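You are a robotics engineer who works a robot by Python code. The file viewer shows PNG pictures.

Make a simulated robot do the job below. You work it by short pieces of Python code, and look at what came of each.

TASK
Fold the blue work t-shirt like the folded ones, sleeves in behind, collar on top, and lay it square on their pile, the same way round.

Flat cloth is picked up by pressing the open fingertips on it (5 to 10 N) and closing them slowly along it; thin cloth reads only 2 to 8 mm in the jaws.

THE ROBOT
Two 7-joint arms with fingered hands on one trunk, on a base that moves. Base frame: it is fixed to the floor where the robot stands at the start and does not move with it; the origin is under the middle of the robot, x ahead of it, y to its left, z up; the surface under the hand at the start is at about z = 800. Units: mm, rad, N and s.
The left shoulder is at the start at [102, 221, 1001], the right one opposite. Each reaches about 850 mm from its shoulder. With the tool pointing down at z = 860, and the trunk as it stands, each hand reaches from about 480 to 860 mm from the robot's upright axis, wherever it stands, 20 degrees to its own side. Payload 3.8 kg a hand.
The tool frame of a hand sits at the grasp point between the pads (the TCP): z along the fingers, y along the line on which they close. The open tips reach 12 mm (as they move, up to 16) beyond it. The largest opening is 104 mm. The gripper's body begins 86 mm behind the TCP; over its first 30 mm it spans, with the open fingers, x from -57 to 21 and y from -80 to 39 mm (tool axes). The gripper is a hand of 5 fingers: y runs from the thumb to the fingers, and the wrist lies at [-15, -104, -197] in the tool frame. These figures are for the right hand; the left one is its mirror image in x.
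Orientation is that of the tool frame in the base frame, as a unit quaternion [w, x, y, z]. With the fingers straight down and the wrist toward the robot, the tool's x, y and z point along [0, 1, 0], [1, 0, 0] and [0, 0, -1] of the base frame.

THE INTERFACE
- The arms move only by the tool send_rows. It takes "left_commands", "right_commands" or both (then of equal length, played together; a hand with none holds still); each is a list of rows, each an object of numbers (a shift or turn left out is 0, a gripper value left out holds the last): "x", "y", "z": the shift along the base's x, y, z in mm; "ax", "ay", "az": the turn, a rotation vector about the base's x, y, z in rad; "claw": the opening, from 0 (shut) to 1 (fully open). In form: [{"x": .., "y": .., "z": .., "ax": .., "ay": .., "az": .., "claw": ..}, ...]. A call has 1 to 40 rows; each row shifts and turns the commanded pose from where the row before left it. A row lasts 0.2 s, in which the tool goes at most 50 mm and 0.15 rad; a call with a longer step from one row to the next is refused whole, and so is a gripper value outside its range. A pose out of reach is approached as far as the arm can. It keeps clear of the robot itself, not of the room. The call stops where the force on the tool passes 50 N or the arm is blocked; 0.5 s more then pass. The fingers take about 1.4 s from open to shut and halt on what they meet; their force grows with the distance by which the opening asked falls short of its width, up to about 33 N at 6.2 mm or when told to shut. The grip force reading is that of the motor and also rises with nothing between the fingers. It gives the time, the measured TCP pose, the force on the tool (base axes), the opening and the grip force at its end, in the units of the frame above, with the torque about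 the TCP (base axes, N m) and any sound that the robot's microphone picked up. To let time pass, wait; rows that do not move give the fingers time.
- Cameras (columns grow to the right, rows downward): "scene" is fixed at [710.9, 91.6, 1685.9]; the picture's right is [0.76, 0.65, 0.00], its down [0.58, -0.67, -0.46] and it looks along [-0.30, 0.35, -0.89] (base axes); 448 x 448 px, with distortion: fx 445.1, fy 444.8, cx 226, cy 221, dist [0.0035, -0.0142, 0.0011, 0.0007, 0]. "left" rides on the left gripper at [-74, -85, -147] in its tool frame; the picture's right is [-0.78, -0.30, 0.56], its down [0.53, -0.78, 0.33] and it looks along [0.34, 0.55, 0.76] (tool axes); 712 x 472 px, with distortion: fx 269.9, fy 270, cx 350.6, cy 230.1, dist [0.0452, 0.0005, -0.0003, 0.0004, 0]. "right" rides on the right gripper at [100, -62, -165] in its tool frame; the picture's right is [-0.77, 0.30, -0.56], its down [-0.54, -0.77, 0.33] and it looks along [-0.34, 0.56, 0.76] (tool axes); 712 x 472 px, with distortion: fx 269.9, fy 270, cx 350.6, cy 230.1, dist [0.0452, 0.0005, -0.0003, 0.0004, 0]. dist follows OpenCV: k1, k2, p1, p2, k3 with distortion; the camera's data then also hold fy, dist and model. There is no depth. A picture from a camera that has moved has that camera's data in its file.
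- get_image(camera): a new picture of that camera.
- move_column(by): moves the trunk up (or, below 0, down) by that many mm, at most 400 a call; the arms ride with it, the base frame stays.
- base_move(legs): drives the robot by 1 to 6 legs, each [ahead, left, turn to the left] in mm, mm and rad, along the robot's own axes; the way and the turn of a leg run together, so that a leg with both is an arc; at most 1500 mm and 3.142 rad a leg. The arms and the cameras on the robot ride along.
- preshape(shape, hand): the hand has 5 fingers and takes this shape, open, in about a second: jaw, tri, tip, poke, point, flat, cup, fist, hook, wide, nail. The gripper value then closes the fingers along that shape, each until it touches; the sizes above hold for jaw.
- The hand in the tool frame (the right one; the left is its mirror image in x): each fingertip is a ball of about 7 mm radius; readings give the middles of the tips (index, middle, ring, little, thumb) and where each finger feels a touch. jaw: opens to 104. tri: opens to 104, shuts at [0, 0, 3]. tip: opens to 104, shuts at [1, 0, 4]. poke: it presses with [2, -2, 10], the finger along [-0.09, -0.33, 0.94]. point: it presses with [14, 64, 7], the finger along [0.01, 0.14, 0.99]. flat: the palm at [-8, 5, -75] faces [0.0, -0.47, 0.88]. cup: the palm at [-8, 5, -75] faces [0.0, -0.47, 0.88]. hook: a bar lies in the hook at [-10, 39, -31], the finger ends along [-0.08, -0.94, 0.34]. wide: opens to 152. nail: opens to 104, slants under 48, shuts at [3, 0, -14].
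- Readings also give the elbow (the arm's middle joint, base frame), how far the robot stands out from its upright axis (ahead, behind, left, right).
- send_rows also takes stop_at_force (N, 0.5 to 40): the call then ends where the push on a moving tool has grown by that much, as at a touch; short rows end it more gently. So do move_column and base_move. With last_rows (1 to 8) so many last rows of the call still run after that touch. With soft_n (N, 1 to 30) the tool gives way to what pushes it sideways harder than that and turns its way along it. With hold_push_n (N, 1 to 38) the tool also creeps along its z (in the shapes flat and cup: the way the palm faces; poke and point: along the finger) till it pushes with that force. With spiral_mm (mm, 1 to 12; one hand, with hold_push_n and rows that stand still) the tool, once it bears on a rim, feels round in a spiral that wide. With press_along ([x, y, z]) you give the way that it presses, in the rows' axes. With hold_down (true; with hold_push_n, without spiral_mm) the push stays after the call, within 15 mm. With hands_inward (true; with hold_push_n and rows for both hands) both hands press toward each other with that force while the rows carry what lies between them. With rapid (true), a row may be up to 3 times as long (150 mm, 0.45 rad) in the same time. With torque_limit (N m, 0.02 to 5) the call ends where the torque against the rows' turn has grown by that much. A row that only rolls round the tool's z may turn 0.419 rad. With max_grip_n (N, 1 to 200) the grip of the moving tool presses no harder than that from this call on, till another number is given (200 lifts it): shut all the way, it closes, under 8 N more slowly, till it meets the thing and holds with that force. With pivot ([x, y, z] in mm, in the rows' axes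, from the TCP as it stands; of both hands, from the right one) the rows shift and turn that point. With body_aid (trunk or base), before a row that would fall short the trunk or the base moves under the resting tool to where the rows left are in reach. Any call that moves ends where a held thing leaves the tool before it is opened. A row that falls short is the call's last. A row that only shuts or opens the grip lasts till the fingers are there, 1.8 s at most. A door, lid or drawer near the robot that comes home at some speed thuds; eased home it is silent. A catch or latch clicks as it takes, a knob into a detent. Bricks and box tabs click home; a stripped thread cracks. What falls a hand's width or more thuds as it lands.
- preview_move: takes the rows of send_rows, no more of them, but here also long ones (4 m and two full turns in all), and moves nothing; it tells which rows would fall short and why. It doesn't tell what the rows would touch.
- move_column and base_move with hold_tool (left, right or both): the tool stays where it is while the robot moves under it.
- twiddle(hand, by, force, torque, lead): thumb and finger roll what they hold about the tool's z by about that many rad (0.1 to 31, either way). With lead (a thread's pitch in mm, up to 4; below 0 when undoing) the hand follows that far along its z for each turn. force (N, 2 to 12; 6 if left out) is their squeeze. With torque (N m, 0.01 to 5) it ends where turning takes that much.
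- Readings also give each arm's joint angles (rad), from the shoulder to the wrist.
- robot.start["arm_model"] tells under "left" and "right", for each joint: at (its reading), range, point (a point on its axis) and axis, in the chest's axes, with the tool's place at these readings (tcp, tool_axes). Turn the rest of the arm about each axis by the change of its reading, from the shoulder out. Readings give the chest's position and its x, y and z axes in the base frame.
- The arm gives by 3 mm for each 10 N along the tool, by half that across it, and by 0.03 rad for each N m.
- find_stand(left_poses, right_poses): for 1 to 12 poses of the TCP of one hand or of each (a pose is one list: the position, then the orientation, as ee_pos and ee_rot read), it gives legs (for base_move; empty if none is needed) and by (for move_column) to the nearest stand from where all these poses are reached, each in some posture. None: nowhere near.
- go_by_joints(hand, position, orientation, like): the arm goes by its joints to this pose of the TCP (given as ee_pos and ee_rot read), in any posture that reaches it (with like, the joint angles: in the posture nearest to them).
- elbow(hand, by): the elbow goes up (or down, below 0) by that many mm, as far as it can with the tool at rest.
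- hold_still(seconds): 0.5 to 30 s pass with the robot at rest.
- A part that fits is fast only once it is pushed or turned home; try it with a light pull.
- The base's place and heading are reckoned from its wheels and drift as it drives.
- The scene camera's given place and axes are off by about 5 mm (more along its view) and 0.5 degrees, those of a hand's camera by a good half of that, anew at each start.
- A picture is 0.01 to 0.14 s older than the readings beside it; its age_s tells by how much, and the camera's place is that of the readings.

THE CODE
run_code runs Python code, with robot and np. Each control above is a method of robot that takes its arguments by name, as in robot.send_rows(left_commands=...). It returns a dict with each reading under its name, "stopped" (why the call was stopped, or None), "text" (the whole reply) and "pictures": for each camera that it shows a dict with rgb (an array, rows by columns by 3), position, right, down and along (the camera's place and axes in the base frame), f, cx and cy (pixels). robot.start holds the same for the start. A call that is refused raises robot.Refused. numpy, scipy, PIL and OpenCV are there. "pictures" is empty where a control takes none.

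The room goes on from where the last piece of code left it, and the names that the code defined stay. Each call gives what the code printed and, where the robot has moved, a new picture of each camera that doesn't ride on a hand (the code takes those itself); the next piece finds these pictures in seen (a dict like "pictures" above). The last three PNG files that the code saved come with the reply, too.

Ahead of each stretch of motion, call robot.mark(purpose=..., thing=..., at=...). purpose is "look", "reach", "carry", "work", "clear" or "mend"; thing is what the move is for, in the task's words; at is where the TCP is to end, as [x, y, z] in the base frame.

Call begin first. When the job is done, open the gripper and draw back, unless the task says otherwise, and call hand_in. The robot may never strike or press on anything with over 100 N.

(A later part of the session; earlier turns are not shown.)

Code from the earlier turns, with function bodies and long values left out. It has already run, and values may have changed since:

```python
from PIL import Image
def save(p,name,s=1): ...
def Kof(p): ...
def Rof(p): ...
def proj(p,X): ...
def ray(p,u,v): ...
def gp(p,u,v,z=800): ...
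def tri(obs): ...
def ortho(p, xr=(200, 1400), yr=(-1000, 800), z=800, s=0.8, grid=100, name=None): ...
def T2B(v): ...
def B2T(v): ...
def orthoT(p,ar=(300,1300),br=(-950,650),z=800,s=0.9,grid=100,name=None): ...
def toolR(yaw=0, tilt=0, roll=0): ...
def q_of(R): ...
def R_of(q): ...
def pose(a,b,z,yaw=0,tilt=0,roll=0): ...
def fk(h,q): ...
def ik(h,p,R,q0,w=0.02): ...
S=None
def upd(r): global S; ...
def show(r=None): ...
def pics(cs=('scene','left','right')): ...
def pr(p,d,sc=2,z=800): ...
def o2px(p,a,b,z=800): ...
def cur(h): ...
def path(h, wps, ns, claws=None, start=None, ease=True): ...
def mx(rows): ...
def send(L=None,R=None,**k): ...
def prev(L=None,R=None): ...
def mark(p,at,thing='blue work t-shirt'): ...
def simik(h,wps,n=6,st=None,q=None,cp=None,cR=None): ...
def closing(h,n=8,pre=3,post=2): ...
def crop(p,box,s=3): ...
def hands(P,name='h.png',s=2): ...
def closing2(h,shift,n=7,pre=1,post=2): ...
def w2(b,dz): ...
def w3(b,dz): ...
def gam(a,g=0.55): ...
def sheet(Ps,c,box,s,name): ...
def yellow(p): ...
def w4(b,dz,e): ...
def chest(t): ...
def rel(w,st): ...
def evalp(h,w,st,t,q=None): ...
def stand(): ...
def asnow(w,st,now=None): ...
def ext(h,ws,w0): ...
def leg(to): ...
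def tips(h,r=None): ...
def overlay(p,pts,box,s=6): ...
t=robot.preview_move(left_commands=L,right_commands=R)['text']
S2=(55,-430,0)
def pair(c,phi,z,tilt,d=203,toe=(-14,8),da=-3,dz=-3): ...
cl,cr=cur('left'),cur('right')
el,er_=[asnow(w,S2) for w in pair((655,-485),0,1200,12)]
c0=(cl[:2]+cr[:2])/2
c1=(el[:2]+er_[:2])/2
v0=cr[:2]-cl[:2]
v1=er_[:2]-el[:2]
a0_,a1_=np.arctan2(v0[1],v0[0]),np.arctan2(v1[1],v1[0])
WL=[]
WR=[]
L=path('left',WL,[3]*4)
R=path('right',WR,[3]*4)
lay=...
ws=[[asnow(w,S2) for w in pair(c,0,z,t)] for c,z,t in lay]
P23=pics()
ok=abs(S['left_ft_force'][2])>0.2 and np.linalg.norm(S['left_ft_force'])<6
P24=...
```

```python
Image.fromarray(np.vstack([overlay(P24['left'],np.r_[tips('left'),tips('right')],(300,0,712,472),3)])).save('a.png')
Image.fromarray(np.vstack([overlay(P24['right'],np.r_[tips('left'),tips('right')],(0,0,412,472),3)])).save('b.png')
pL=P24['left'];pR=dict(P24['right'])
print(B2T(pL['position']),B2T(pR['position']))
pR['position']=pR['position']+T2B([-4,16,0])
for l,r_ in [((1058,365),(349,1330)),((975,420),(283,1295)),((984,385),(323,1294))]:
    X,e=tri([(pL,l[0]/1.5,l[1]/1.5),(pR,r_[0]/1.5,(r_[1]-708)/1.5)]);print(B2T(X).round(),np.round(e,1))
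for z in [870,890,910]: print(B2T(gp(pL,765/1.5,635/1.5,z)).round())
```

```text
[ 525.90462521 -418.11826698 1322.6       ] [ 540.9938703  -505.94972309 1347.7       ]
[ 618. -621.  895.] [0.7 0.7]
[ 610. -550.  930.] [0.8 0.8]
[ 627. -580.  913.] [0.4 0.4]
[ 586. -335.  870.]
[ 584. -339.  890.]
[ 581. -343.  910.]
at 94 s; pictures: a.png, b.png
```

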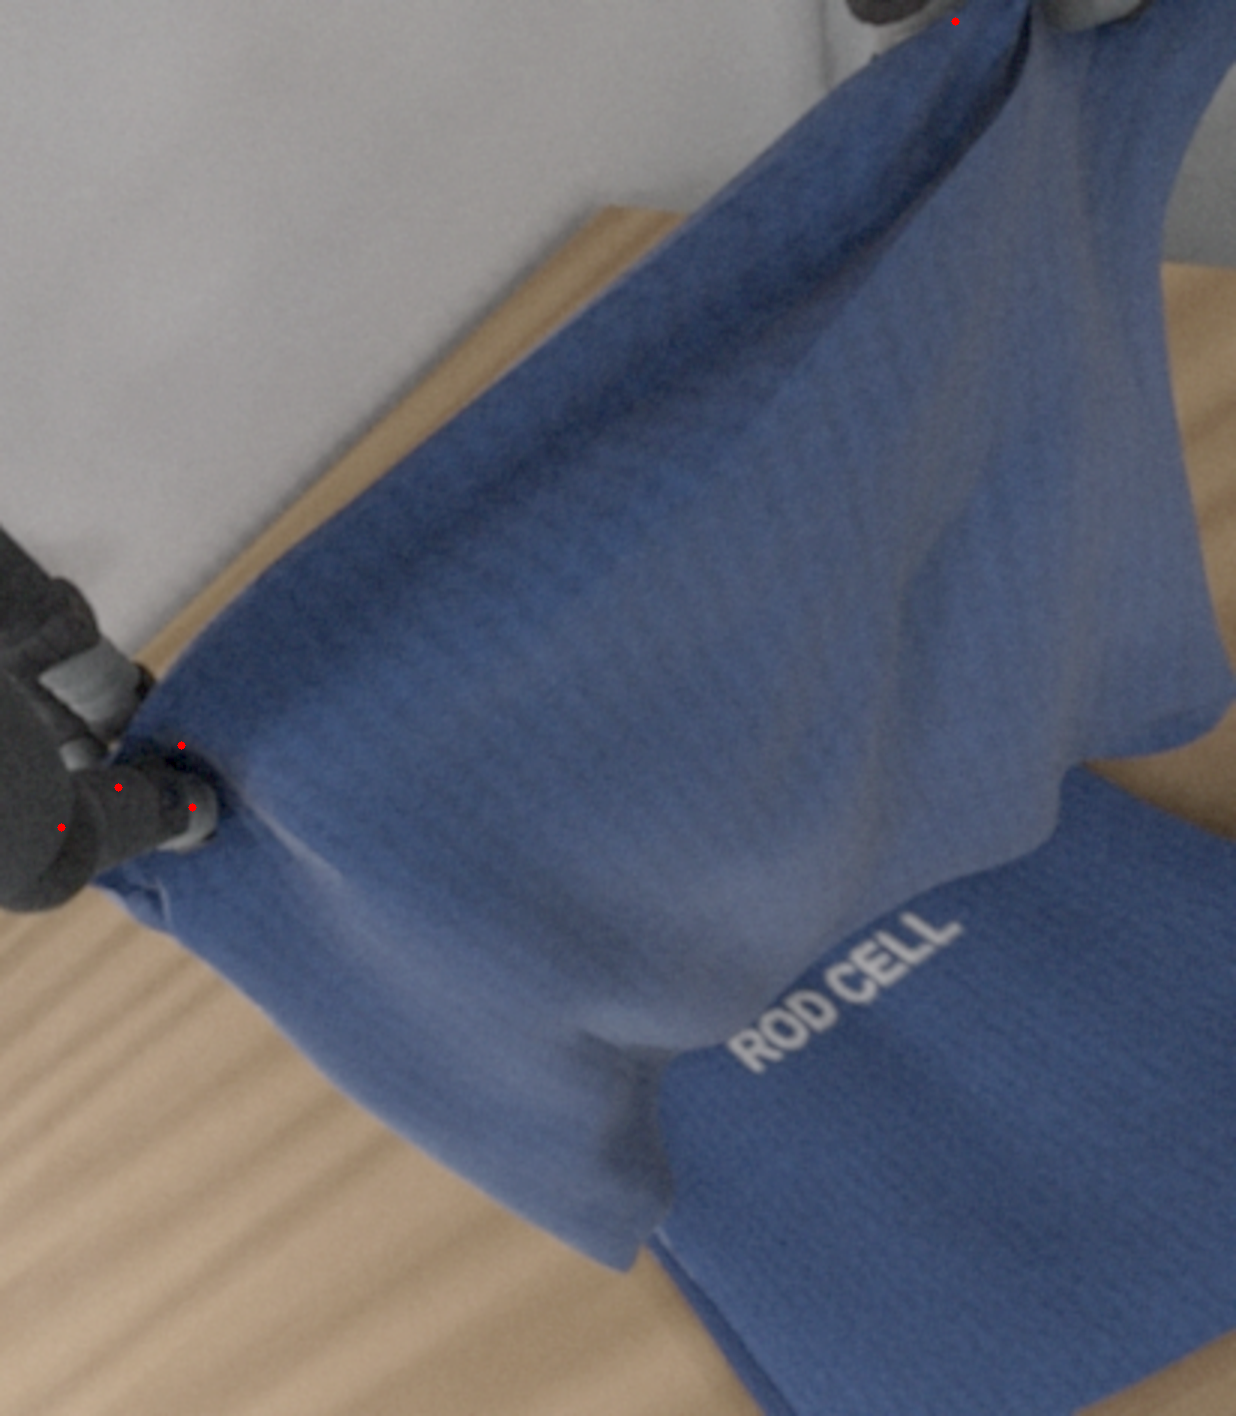

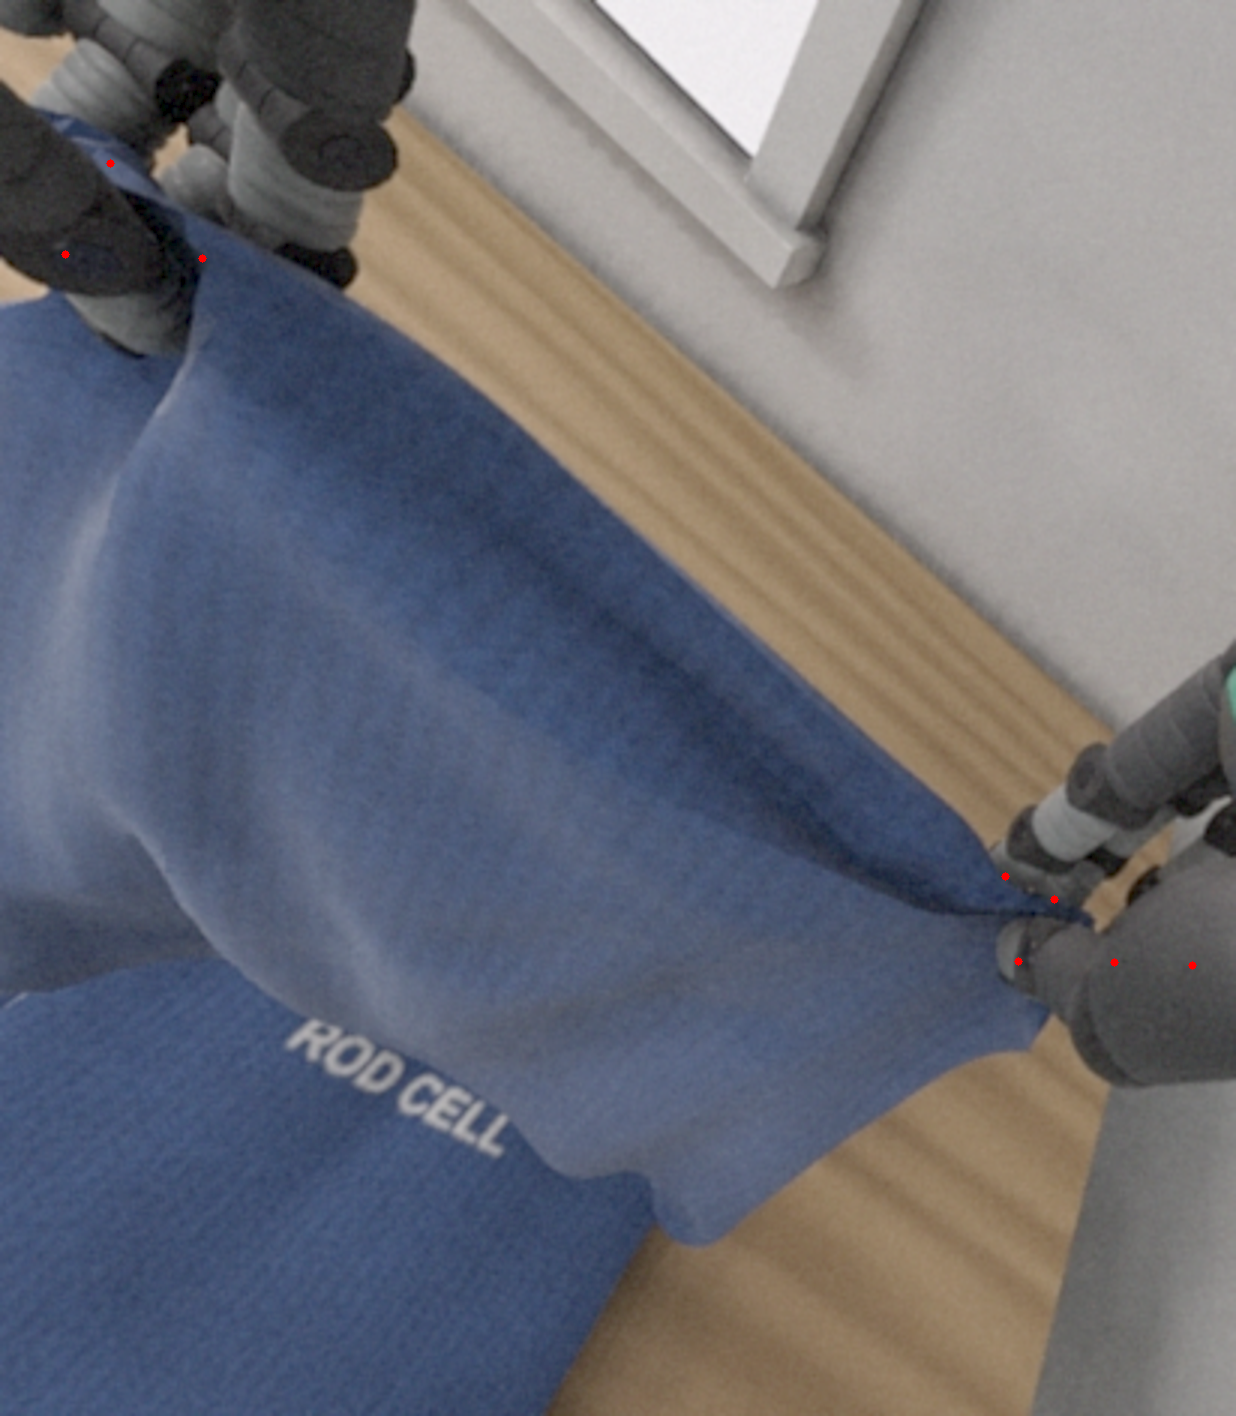

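```python
def mk(lay,ns,**k):
    ws=[pair(c,0.5,z,t,d=212,da=2,dz=-3) for c,z,t in lay]
    return path('left',[w[0] for w in ws],ns,**k),path('right',[w[1] for w in ws],ns,**k)
for far,tl in [(895,35),(910,40),(925,45)]:
    lay=[((800,-481),1198,tl-10),((far,-481),1178,tl),((far-5,-481),1130,tl-2),((720,-483),1000,18)]
    L,R=mk(lay,[5,5,3,8]);print(far);prev(L,R)
```

```text
895
[(np.float64(37.3), np.float64(0.052)), (np.float64(37.3), np.float64(0.051))] left hand would fall short: row 10 (row 10: the arm is stretched; short by 7.0 mm and 0.017 rad; another posture of the arm reaches the last pose; with body_aid the robot looks for a place from which the rows are in reach)
left fingertips at the last pose, as now bent (base frame): [[816.0, -65.0, 996.0], [812.0, -48.0, 997.0], [805.0, -33.0, 1000.0], [801.0, -19.0, 1012.0], [800.0, -66.0, 992.0]]
right fingertips at the last pose, as now bent (base frame): [[897.0, -246.0, 994.0], [910.0, -259.0, 992.0], [909.0, -278.0, 997.0], [918.0, -291.0, 1009.0], [891.0, -264.0, 990.0]]
910
[(np.float64(39.9), np.float64(0.074)), (np.float64(39.9), np.float64(0.073))] left hand would fall short: row 10 (row 10: the arm is stretched; short by 10.0 mm and 0.017 rad; another posture of the arm reaches the last pose; with body_aid the robot looks for a place from which the rows are in reach)
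left fingertips at the last pose, as now bent (base frame): [[816.0, -65.0, 996.0], [812.0, -48.0, 997.0], [805.0, -33.0, 1000.0], [801.0, -19.0, 1012.0], [800.0, -66.0, 992.0]]
right fingertips at the last pose, as now bent (base frame): [[897.0, -246.0, 994.0], [910.0, -259.0, 992.0], [909.0, -278.0, 997.0], [918.0, -291.0, 1009.0], [891.0, -264.0, 990.0]]
925
[(np.float64(42.6), np.float64(0.096)), (np.float64(42.6), np.float64(0.095))] left hand would fall short: row 9, 10 (row 9: the arm is stretched; short by 4.0 mm and 0.0 rad; another posture of the arm reaches the last pose; with body_aid the robot looks for a place from which the rows are in reach)
left fingertips at the last pose, as now bent (base frame): [[816.0, -65.0, 996.0], [812.0, -48.0, 997.0], [805.0, -32.0, 1000.0], [801.0, -19.0, 1012.0], [801.0, -66.0, 992.0]]
right fingertips at the last pose, as now bent (base frame): [[897.0, -246.0, 994.0], [910.0, -259.0, 992.0], [909.0, -278.0, 997.0], [918.0, -291.0, 1009.0], [891.0, -263.0, 990.0]]
at 96 s; pictures: scene
```

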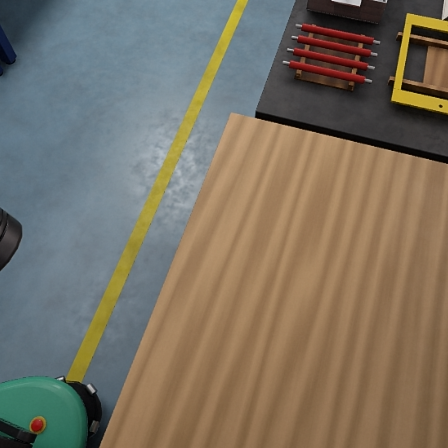

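```python
lay=[((800,-481),1198,34),((908,-481),1174,46),((903,-481),1128,42),((720,-483),1000,17)]
L,R=mk(lay,[5,5,3,9])
t=robot.preview_move(left_commands=L,right_commands=R)['text'];print(t,mx(L))
if t.startswith('every'):
    mark('carry',[535,-380,862])
    send(L,R)
    P25=pics(('left','right'));hands(P25)
    Image.fromarray(np.hstack([gam(orthoT(P25[c],ar=(450,1000),br=(-750,-250),z=832,s=1.4,grid=50),.7) for c in ['left','right']])).save('a.png')
```

```text
every row is in reach
left fingertips at the last pose, as now bent (base frame): [[816.0, -65.0, 996.0], [812.0, -48.0, 997.0], [805.0, -33.0, 1000.0], [801.0, -19.0, 1012.0], [800.0, -66.0, 992.0]]
right fingertips at the last pose, as now bent (base frame): [[897.0, -245.0, 994.0], [909.0, -259.0, 992.0], [909.0, -278.0, 997.0], [918.0, -291.0, 1009.0], [891.0, -263.0, 990.0]] (np.float64(35.3), np.float64(0.09))
t 103.6 stopped None
left T [ 720.1 -375.8  999.1] yaw,tilt,roll [-13.3  16.9   0.2] F [ 0.2 -0.7 -0.5] w 0.0 g 33.4 q [ 1.87  0.59 -1.65  1.59  0.92 -0.94  1.01] elb [ 364.  -68. 1156.]
right T [ 724.2 -587.2  996.2] yaw,tilt,roll [ 8.4 17.1  0.1] F [ 0.1  1.2 -0.1] w 0.0 g 32.7 q [ 1.09  0.55 -0.58  1.69  0.55 -1.31  0.47] elb [ 337. -788.  988.]
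base [  56.4 -432.7    0. ] 0.8 chest [  73. -432. 1130.] [ 0.899  0.405 -0.167] [-204.0, 252.0] [700.0, 380.0, 430.0, 440.0]
at 104 s; pictures: scene, h.png, a.png
```

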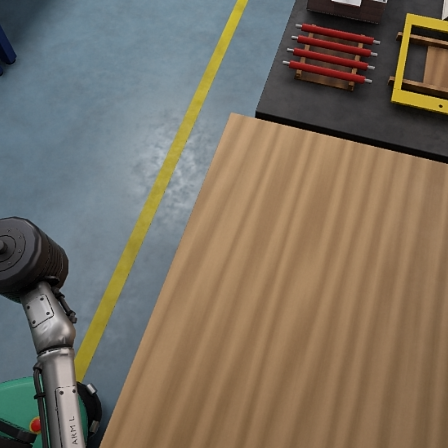

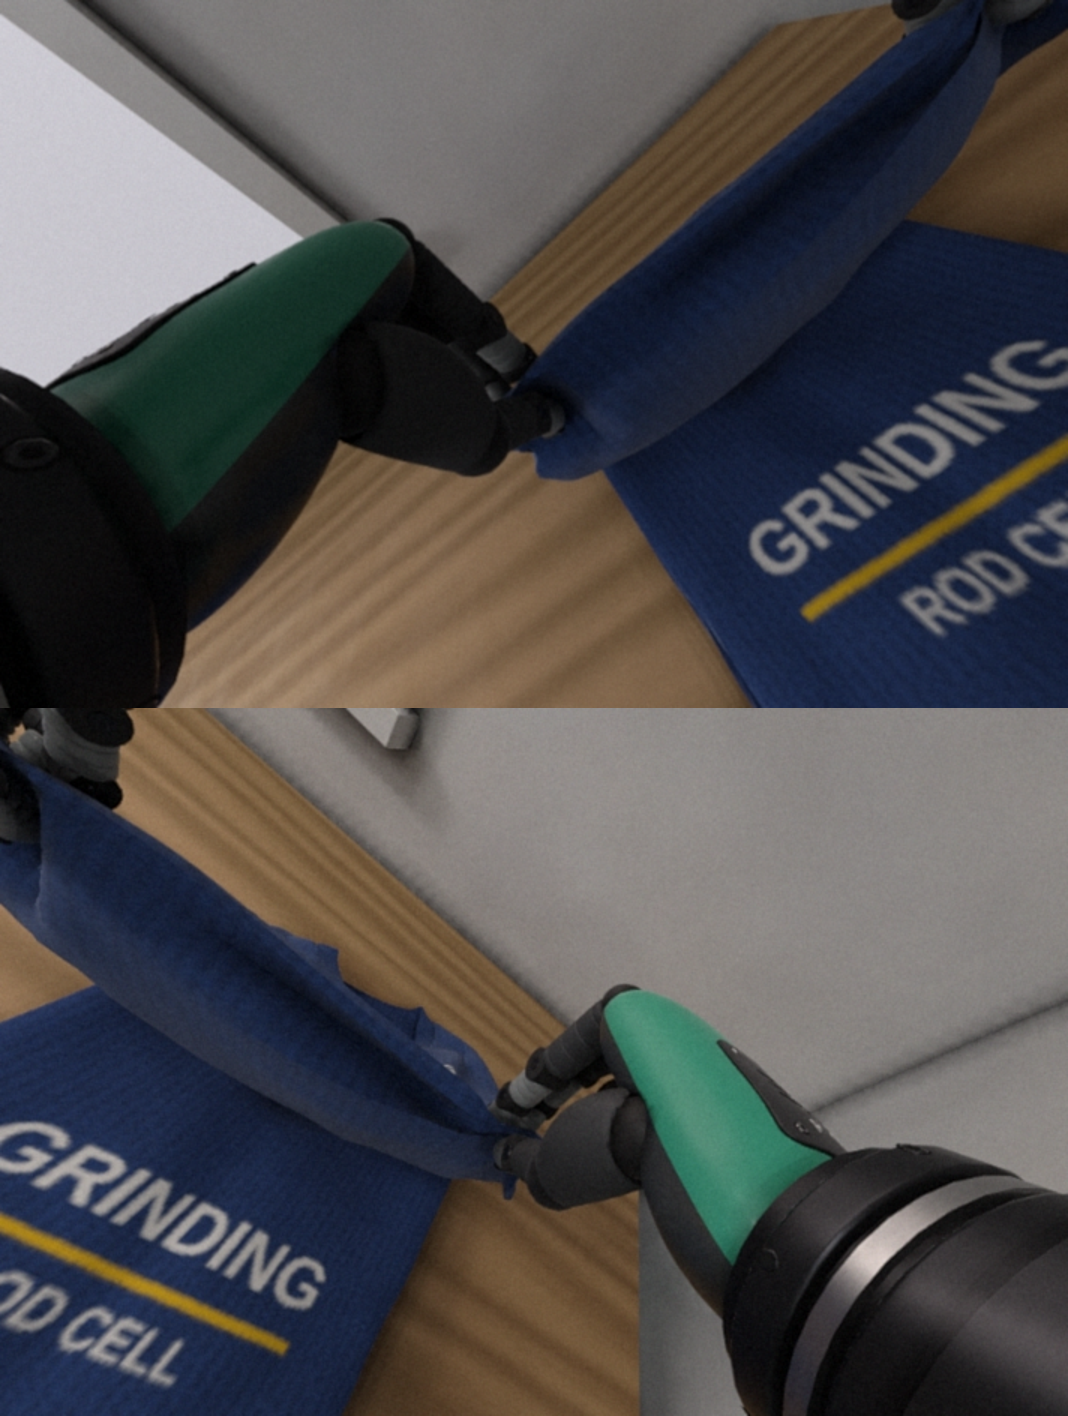

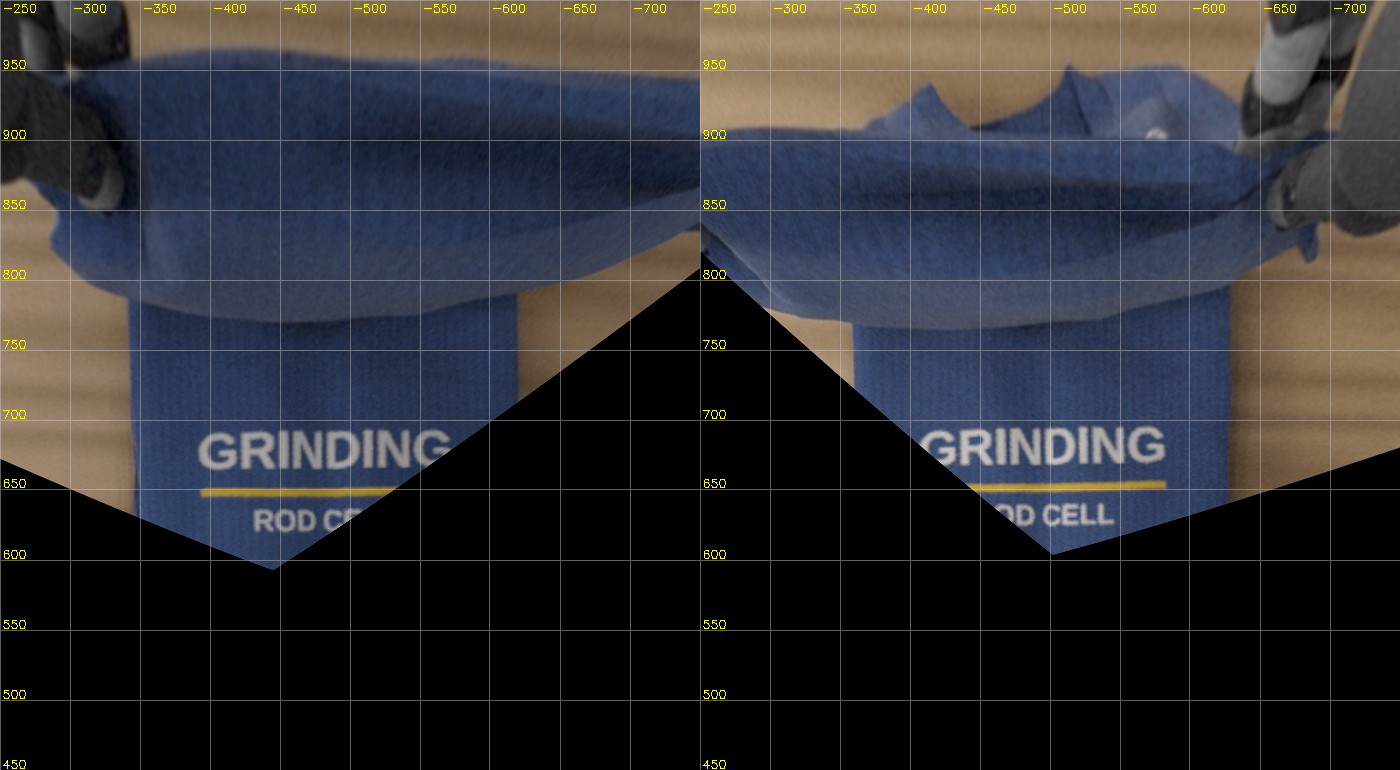

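```python
lay=[((620,-484),915,14),((548,-485),868,16)]
L,R=mk(lay,[6,5])
t=robot.preview_move(left_commands=L,right_commands=R)['text'];print(t,mx(L))
if t.startswith('every'):
    send(L,R)
    P26=pics(('left','right'));hands(P26)
    Image.fromarray(np.hstack([gam(orthoT(P26[c],ar=(430,980),br=(-750,-250),z=848,s=1.4,grid=50),.7) for c in ['left','right']])).save('a.png')
```

```text
every row is in reach
left fingertips at the last pose, as now bent (base frame): [[659.0, -137.0, 865.0], [653.0, -119.0, 865.0], [648.0, -104.0, 868.0], [644.0, -90.0, 880.0], [643.0, -137.0, 861.0]]
right fingertips at the last pose, as now bent (base frame): [[739.0, -318.0, 862.0], [753.0, -330.0, 860.0], [749.0, -351.0, 866.0], [761.0, -363.0, 877.0], [734.0, -336.0, 859.0]] (np.float64(26.5), np.float64(0.014))
t 108.4 stopped None
left T [ 547.3 -379.6  868.8] yaw,tilt,roll [-13.6  16.   -0.2] F [ 1.  -0.8  1. ] w 0.0 g 33.0 q [ 1.66  0.81 -1.8   2.23  0.4  -1.15  1.5 ] elb [ 326.  -14. 1098.]
right T [ 551.  -591.   865.2] yaw,tilt,roll [ 8.9 15.6 -0. ] F [0.5 1.4 0.4] w 0.0 g 33.0 q [ 0.43  0.91 -0.52  2.33  0.33 -1.21  0.81] elb [ 193. -871.  945.]
base [  56.5 -432.8    0. ] 0.8 chest [  73. -432. 1130.] [ 0.899  0.405 -0.168] [-204.0, 252.0] [530.0, 380.0, 470.0, 520.0]
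at 108 s; pictures: scene, h.png, a.png
```

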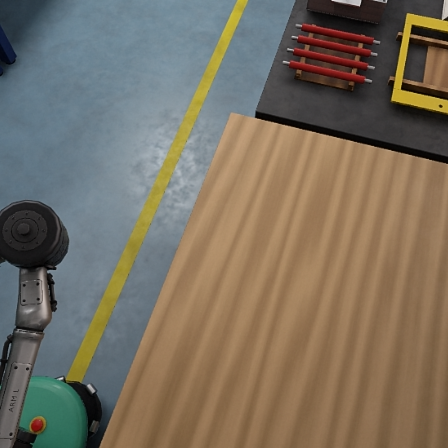

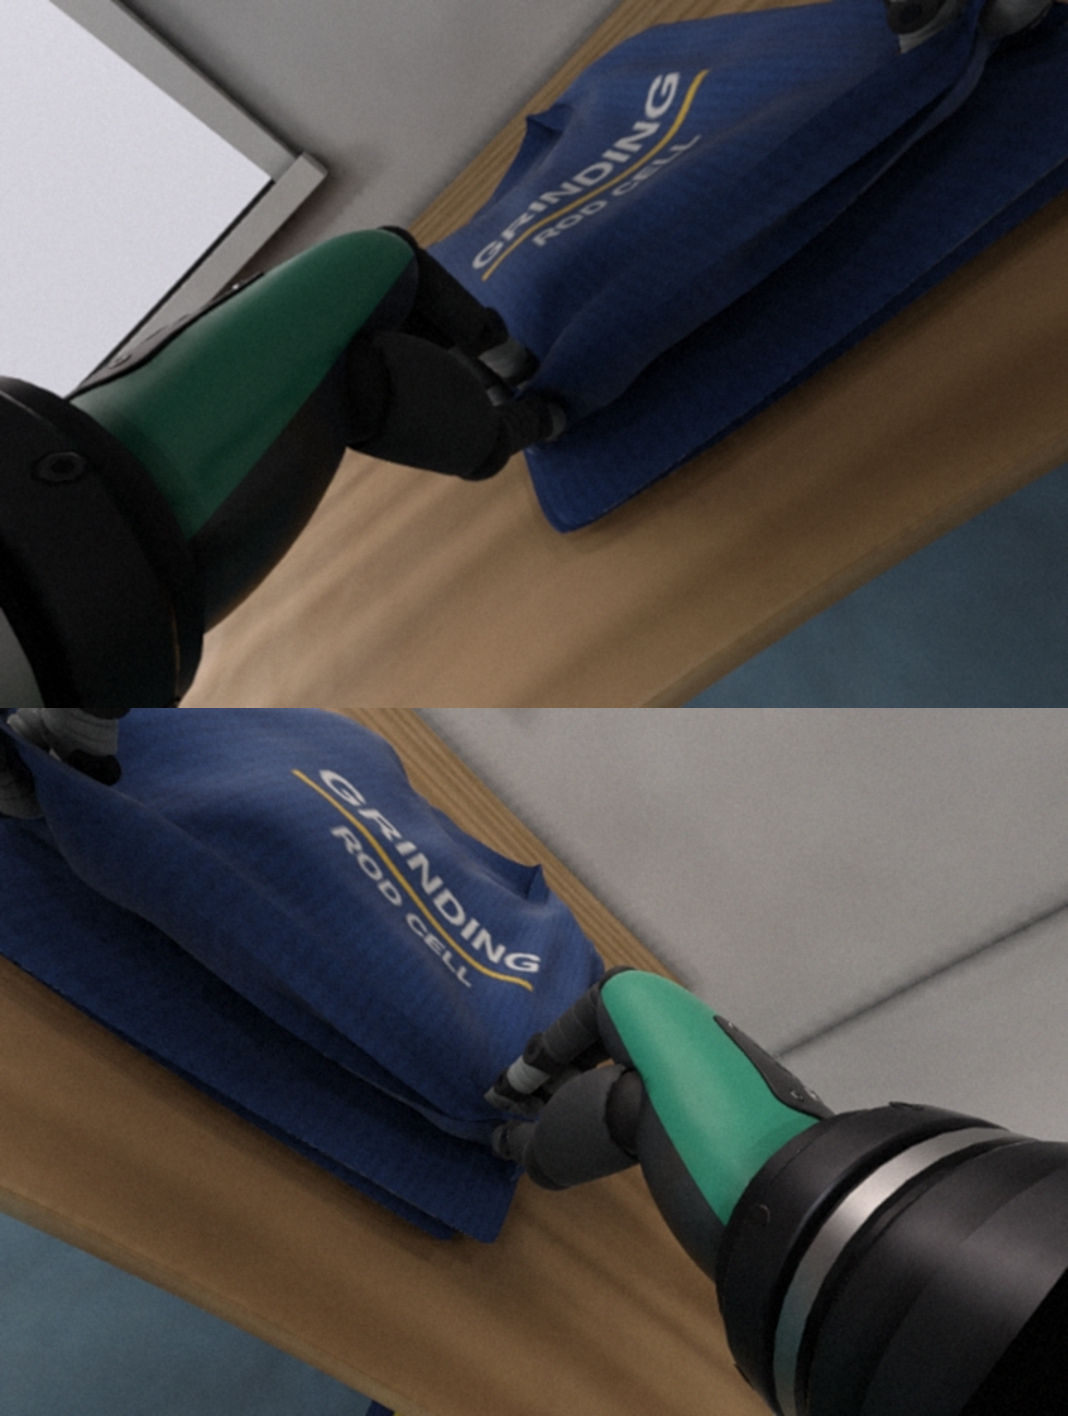

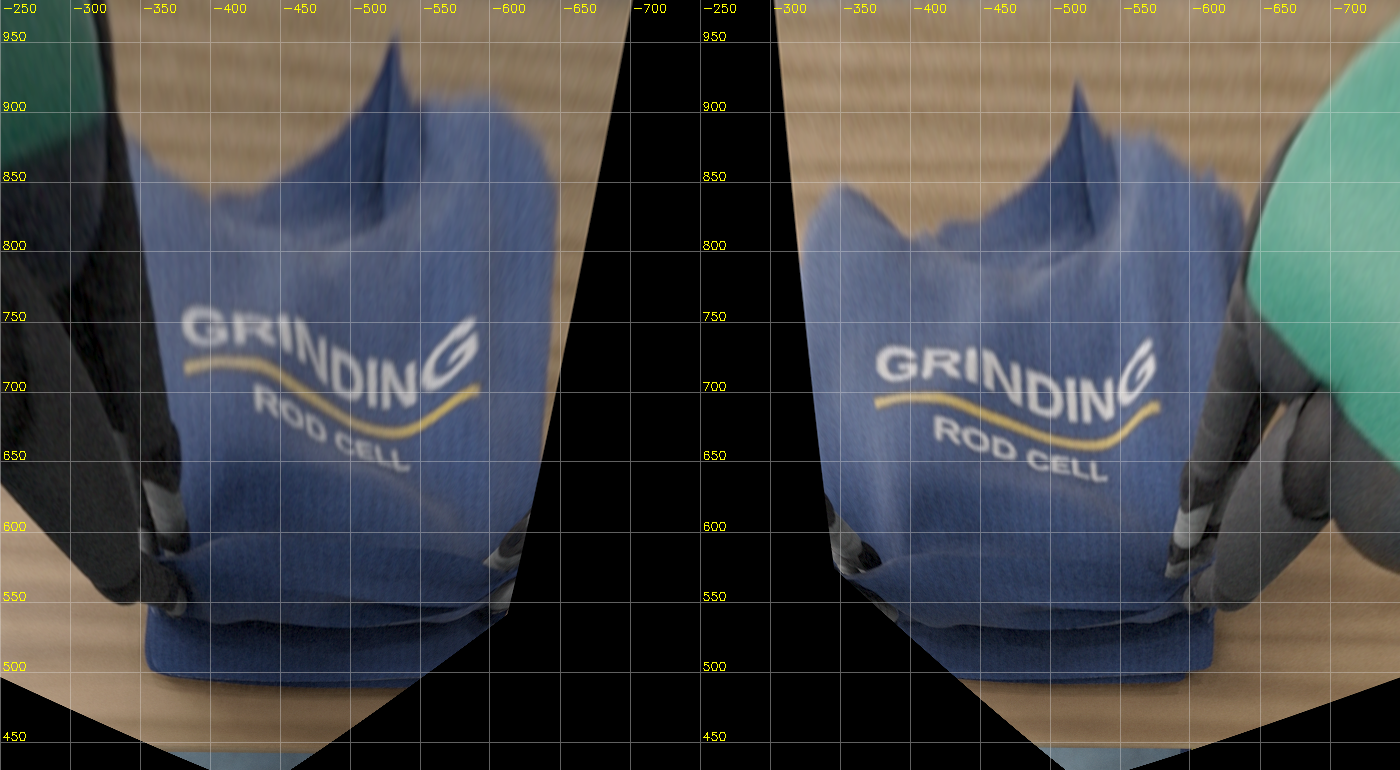

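```python
Image.fromarray(gam(crop(P26['left'],(270,0,560,240),5),.7)).save('a.png')
Image.fromarray(gam(crop(P26['right'],(130,0,430,240),5),.7)).save('b.png')
print(B2T(P26['left']['position']),B2T(P26['right']['position']))
pL=P26['left'];pR=dict(P26['right'])
for off in [(0,0,0),(-3,10,3)]:
  pR['position']=P26['right']['position']+T2B(off);print(off)
  for n,l,r_ in [('yl',(485,278),(294,771)),('yr',(706,71),(531,988)),('tipR',(527,115),(541,865))]:
    X,e=tri([(pL,l[0]/1.5,l[1]/1.5),(pR,r_[0]/1.5,(r_[1]-708)/1.5)]);print(n,B2T(X).round(),np.round(e,1))
```

```text
[ 415.62756666 -421.36331809  988.2       ] [ 418.99727727 -535.39596715  999.2       ]
(0, 0, 0)
yl [ 667. -391.  866.] [4. 4.]
yr [ 670. -575.  860.] [1.5 1.5]
tipR [ 890. -521.  861.] [3.4 3.4]
(-3, 10, 3)
yl [ 641. -394.  880.] [2.4 2.4]
yr [ 650. -562.  872.] [0.4 0.4]
tipR [ 850. -512.  873.] [1.6 1.6]
at 108 s; pictures: a.png, b.png
```

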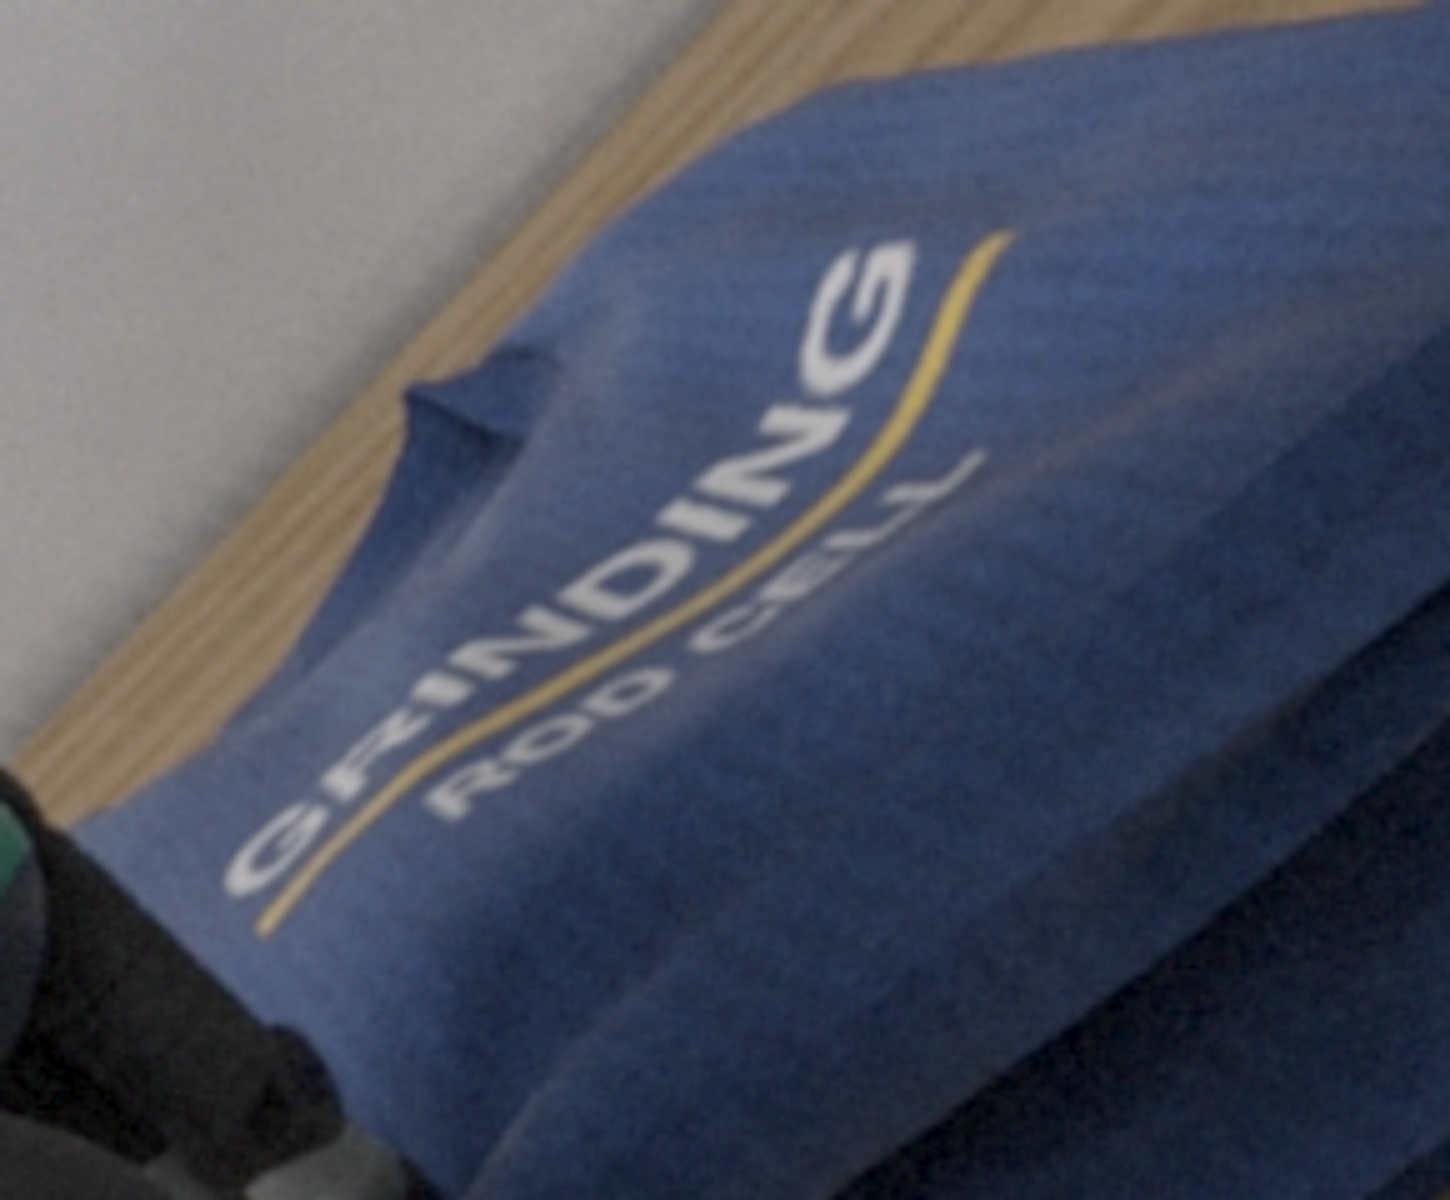

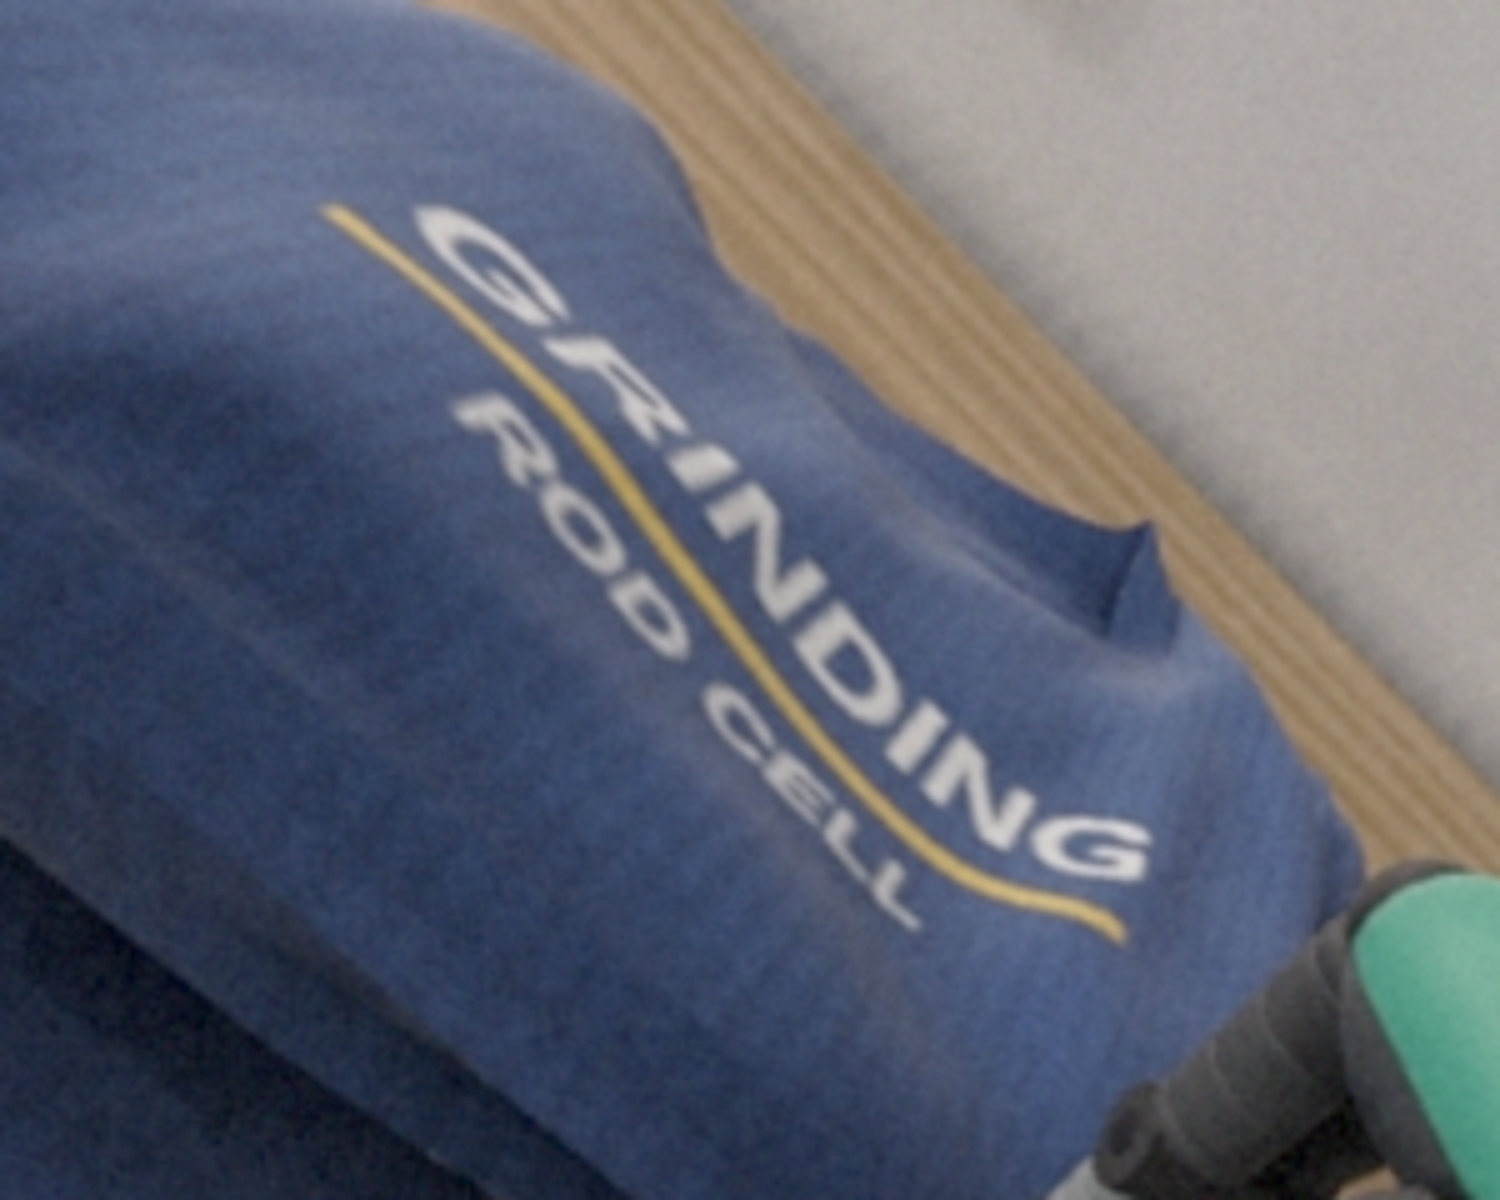

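```python
L=path('left',[[533,-382,862,-13.5,18]],[3]);R=path('right',[[536,-594,858,8.5,18]],[3])
prev(L,R);send(L,R)
mark('clear',[540,-345,1060])
wl=[[515,-378,863,-13.5,18],[508,-374,895,-13,15],[545,-345,1060,-10,4]];wr=[[518,-597,859,8.5,18],[511,-600,892,8,15],[545,-625,1060,6,4]]
ns=[4,2,6]
L=path('left',wl,ns,[.38,.5,.8]);R=path('right',wr,ns,[.38,.5,.8])
t=robot.preview_move(left_commands=L,right_commands=R)['text'];print(t,mx(L))
if t.startswith('every'):
    send(L,R)
    P27=pics(('left','right'));hands(P27)
    Image.fromarray(np.hstack([gam(orthoT(P27[c],ar=(430,980),br=(-750,-250),z=855,s=1.4,grid=50),.7) for c in ['left','right']])).save('a.png')
```

```text
[(np.float64(8.6), np.float64(0.019)), (np.float64(9.1), np.float64(0.022))] every row is in reach
left fingertips at the last pose, as now bent (base frame): [[647.0, -144.0, 858.0], [641.0, -127.0, 858.0], [635.0, -112.0, 862.0], [631.0, -98.0, 874.0], [631.0, -145.0, 854.0]]
right fingertips at the last pose, as now bent (base frame): [[727.0, -326.0, 855.0], [740.0, -339.0, 854.0], [737.0, -360.0, 858.0], [748.0, -372.0, 870.0], [721.0, -345.0, 851.0]]
t 109.8 stopped None
left T [ 533.4 -381.2  862.8] yaw,tilt,roll [-13.5  18.    0.1] F [ 2.2 -0.8  2.6] w 0.0 g 33.0 q [ 1.62  0.82 -1.82  2.27  0.3  -1.19  1.55] elb [ 323.  -13. 1091.]
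right T [ 536.  -593.9  858.3] yaw,tilt,roll [ 8.3 18.3  0.1] F [1.4 1.9 2. ] w 0.0 g 33.1 q [ 0.33  0.96 -0.5   2.38  0.23 -1.14  0.89] elb [ 173. -882.  952.]
base [  56.4 -432.7    0. ] 0.8 chest [  72. -432. 1131.] [ 0.899  0.405 -0.166] [-204.0, 252.0] [520.0, 380.0, 470.0, 530.0]
every row is in reach
left fingertips at the last pose, as now bent (base frame): [[643.0, -106.0, 1054.0], [636.0, -90.0, 1055.0], [630.0, -75.0, 1059.0], [628.0, -61.0, 1071.0], [626.0, -108.0, 1054.0]]
right fingertips at the last pose, as now bent (base frame): [[747.0, -352.0, 1056.0], [759.0, -365.0, 1053.0], [756.0, -385.0, 1061.0], [770.0, -396.0, 1072.0], [740.0, -370.0, 1056.0]] (np.float64(36.9), np.float64(0.04))
t 112.7 stopped None
left T [ 544.2 -345.  1059.2] yaw,tilt,roll [-10.1   4.2  -0.2] F [-0.4 -0.1 -0.3] w 81.8 g 0.0 q [ 2.02  0.84 -1.48  2.11  1.25 -1.4   1.11] elb [ 311.   -8. 1187.]
right T [ 543.8 -626.1 1059.5] yaw,tilt,roll [ 6.3  3.8 -0.2] F [-0.2  0.4 -0.1] w 84.5 g 0.1 q [ 1.15  0.88 -0.48  2.19  1.   -1.81  0.73] elb [ 297. -866. 1037.]
base [  56.4 -432.7    0. ] 0.8 chest [  73. -432. 1130.] [ 0.899  0.405 -0.167] [-204.0, 252.0] [560.0, 380.0, 480.0, 520.0]
at 113 s; pictures: scene, h.png, a.png
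```

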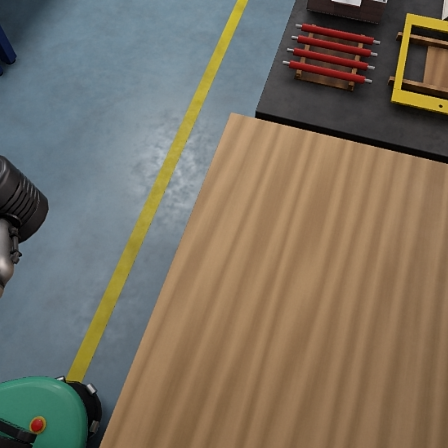

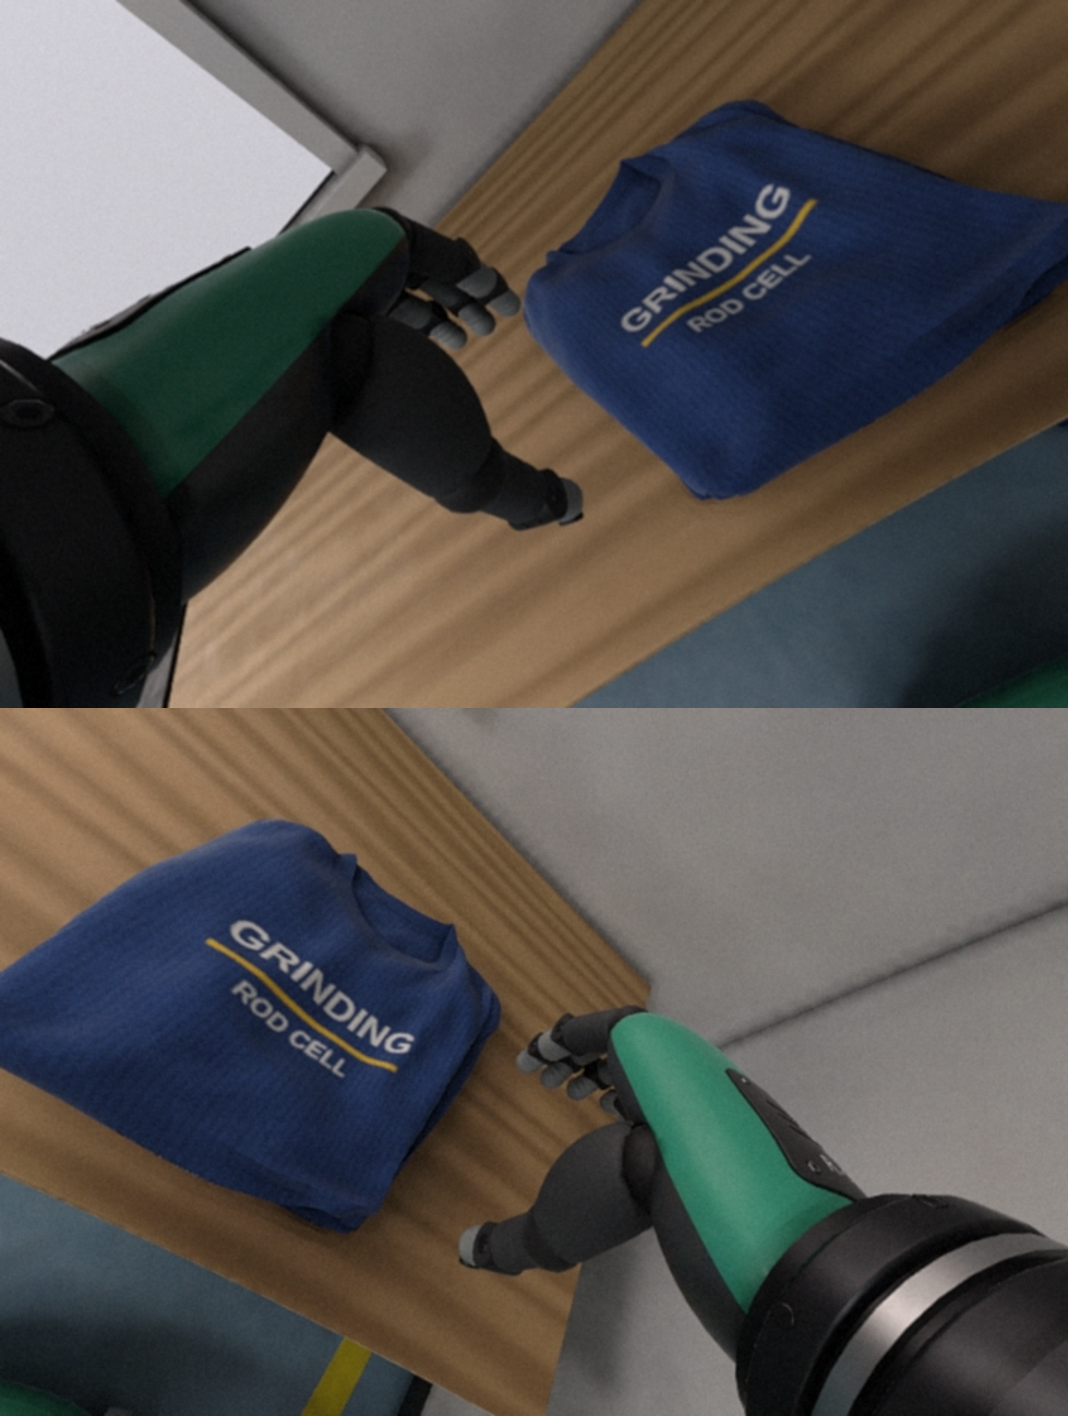

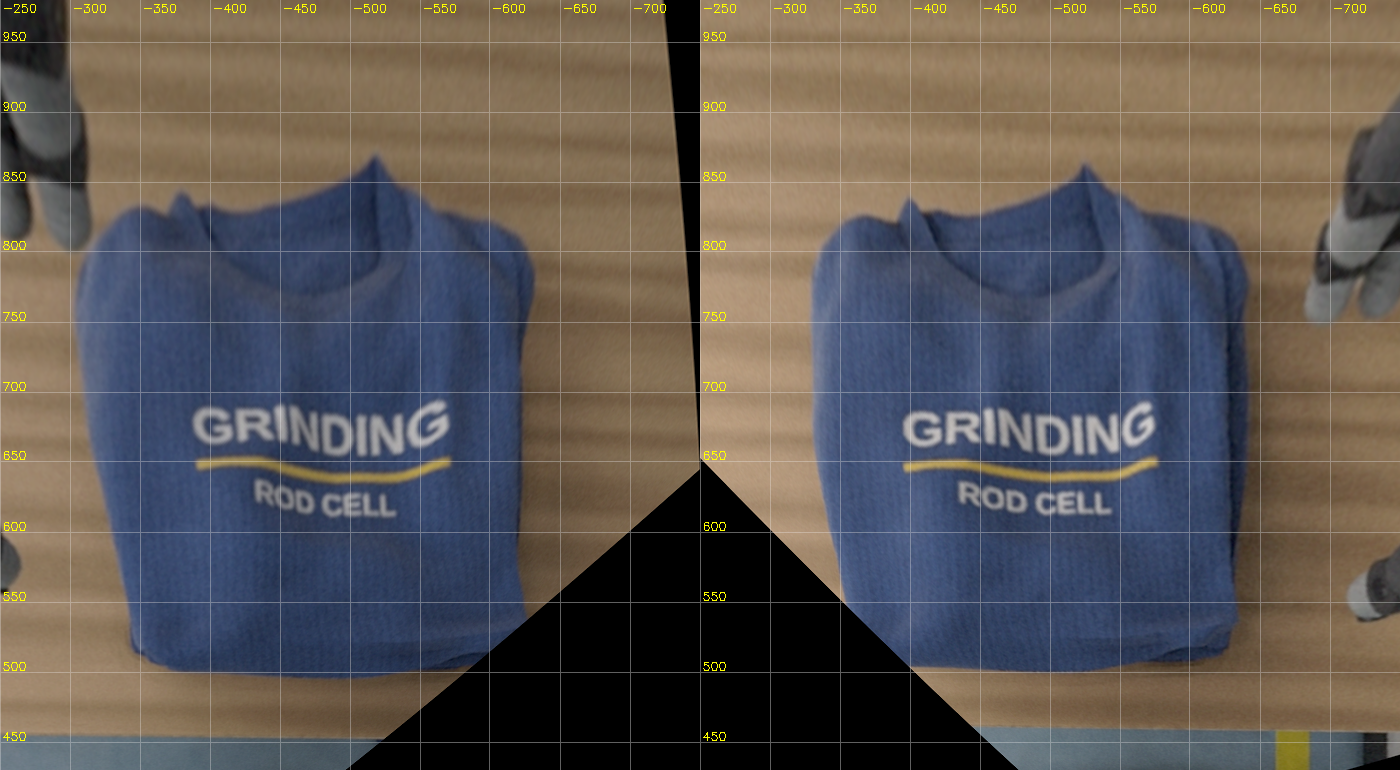

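```python
PP=[pics(('left','right')) for i in range(4)]
def avg(PP,c):
    p=dict(PP[0][c]);p['rgb']=np.mean([P[c]['rgb'].astype(float) for P in PP],0).astype(np.uint8);return p
A27={c:avg(PP,c) for c in ['left','right']}
Image.fromarray(gam(crop(A27['left'],(335,50,712,350),4),.6)).save('a.png')
Image.fromarray(gam(crop(A27['right'],(0,60,360,370),4),.6)).save('b.png')
print(B2T(A27['left']['position']),B2T(A27['right']['position']))
Image.fromarray(np.hstack([gam(orthoT(A27[c],ar=(400,1300),br=(-950,-150),z=800,s=.9,grid=50),.7) for c in ['left','right']])).save('c.png')
```

```text
[ 437.72958906 -397.34706097 1196.4       ] [ 453.83456208 -549.31047711 1218.9       ]
at 113 s; pictures: a.png, b.png, c.png
```

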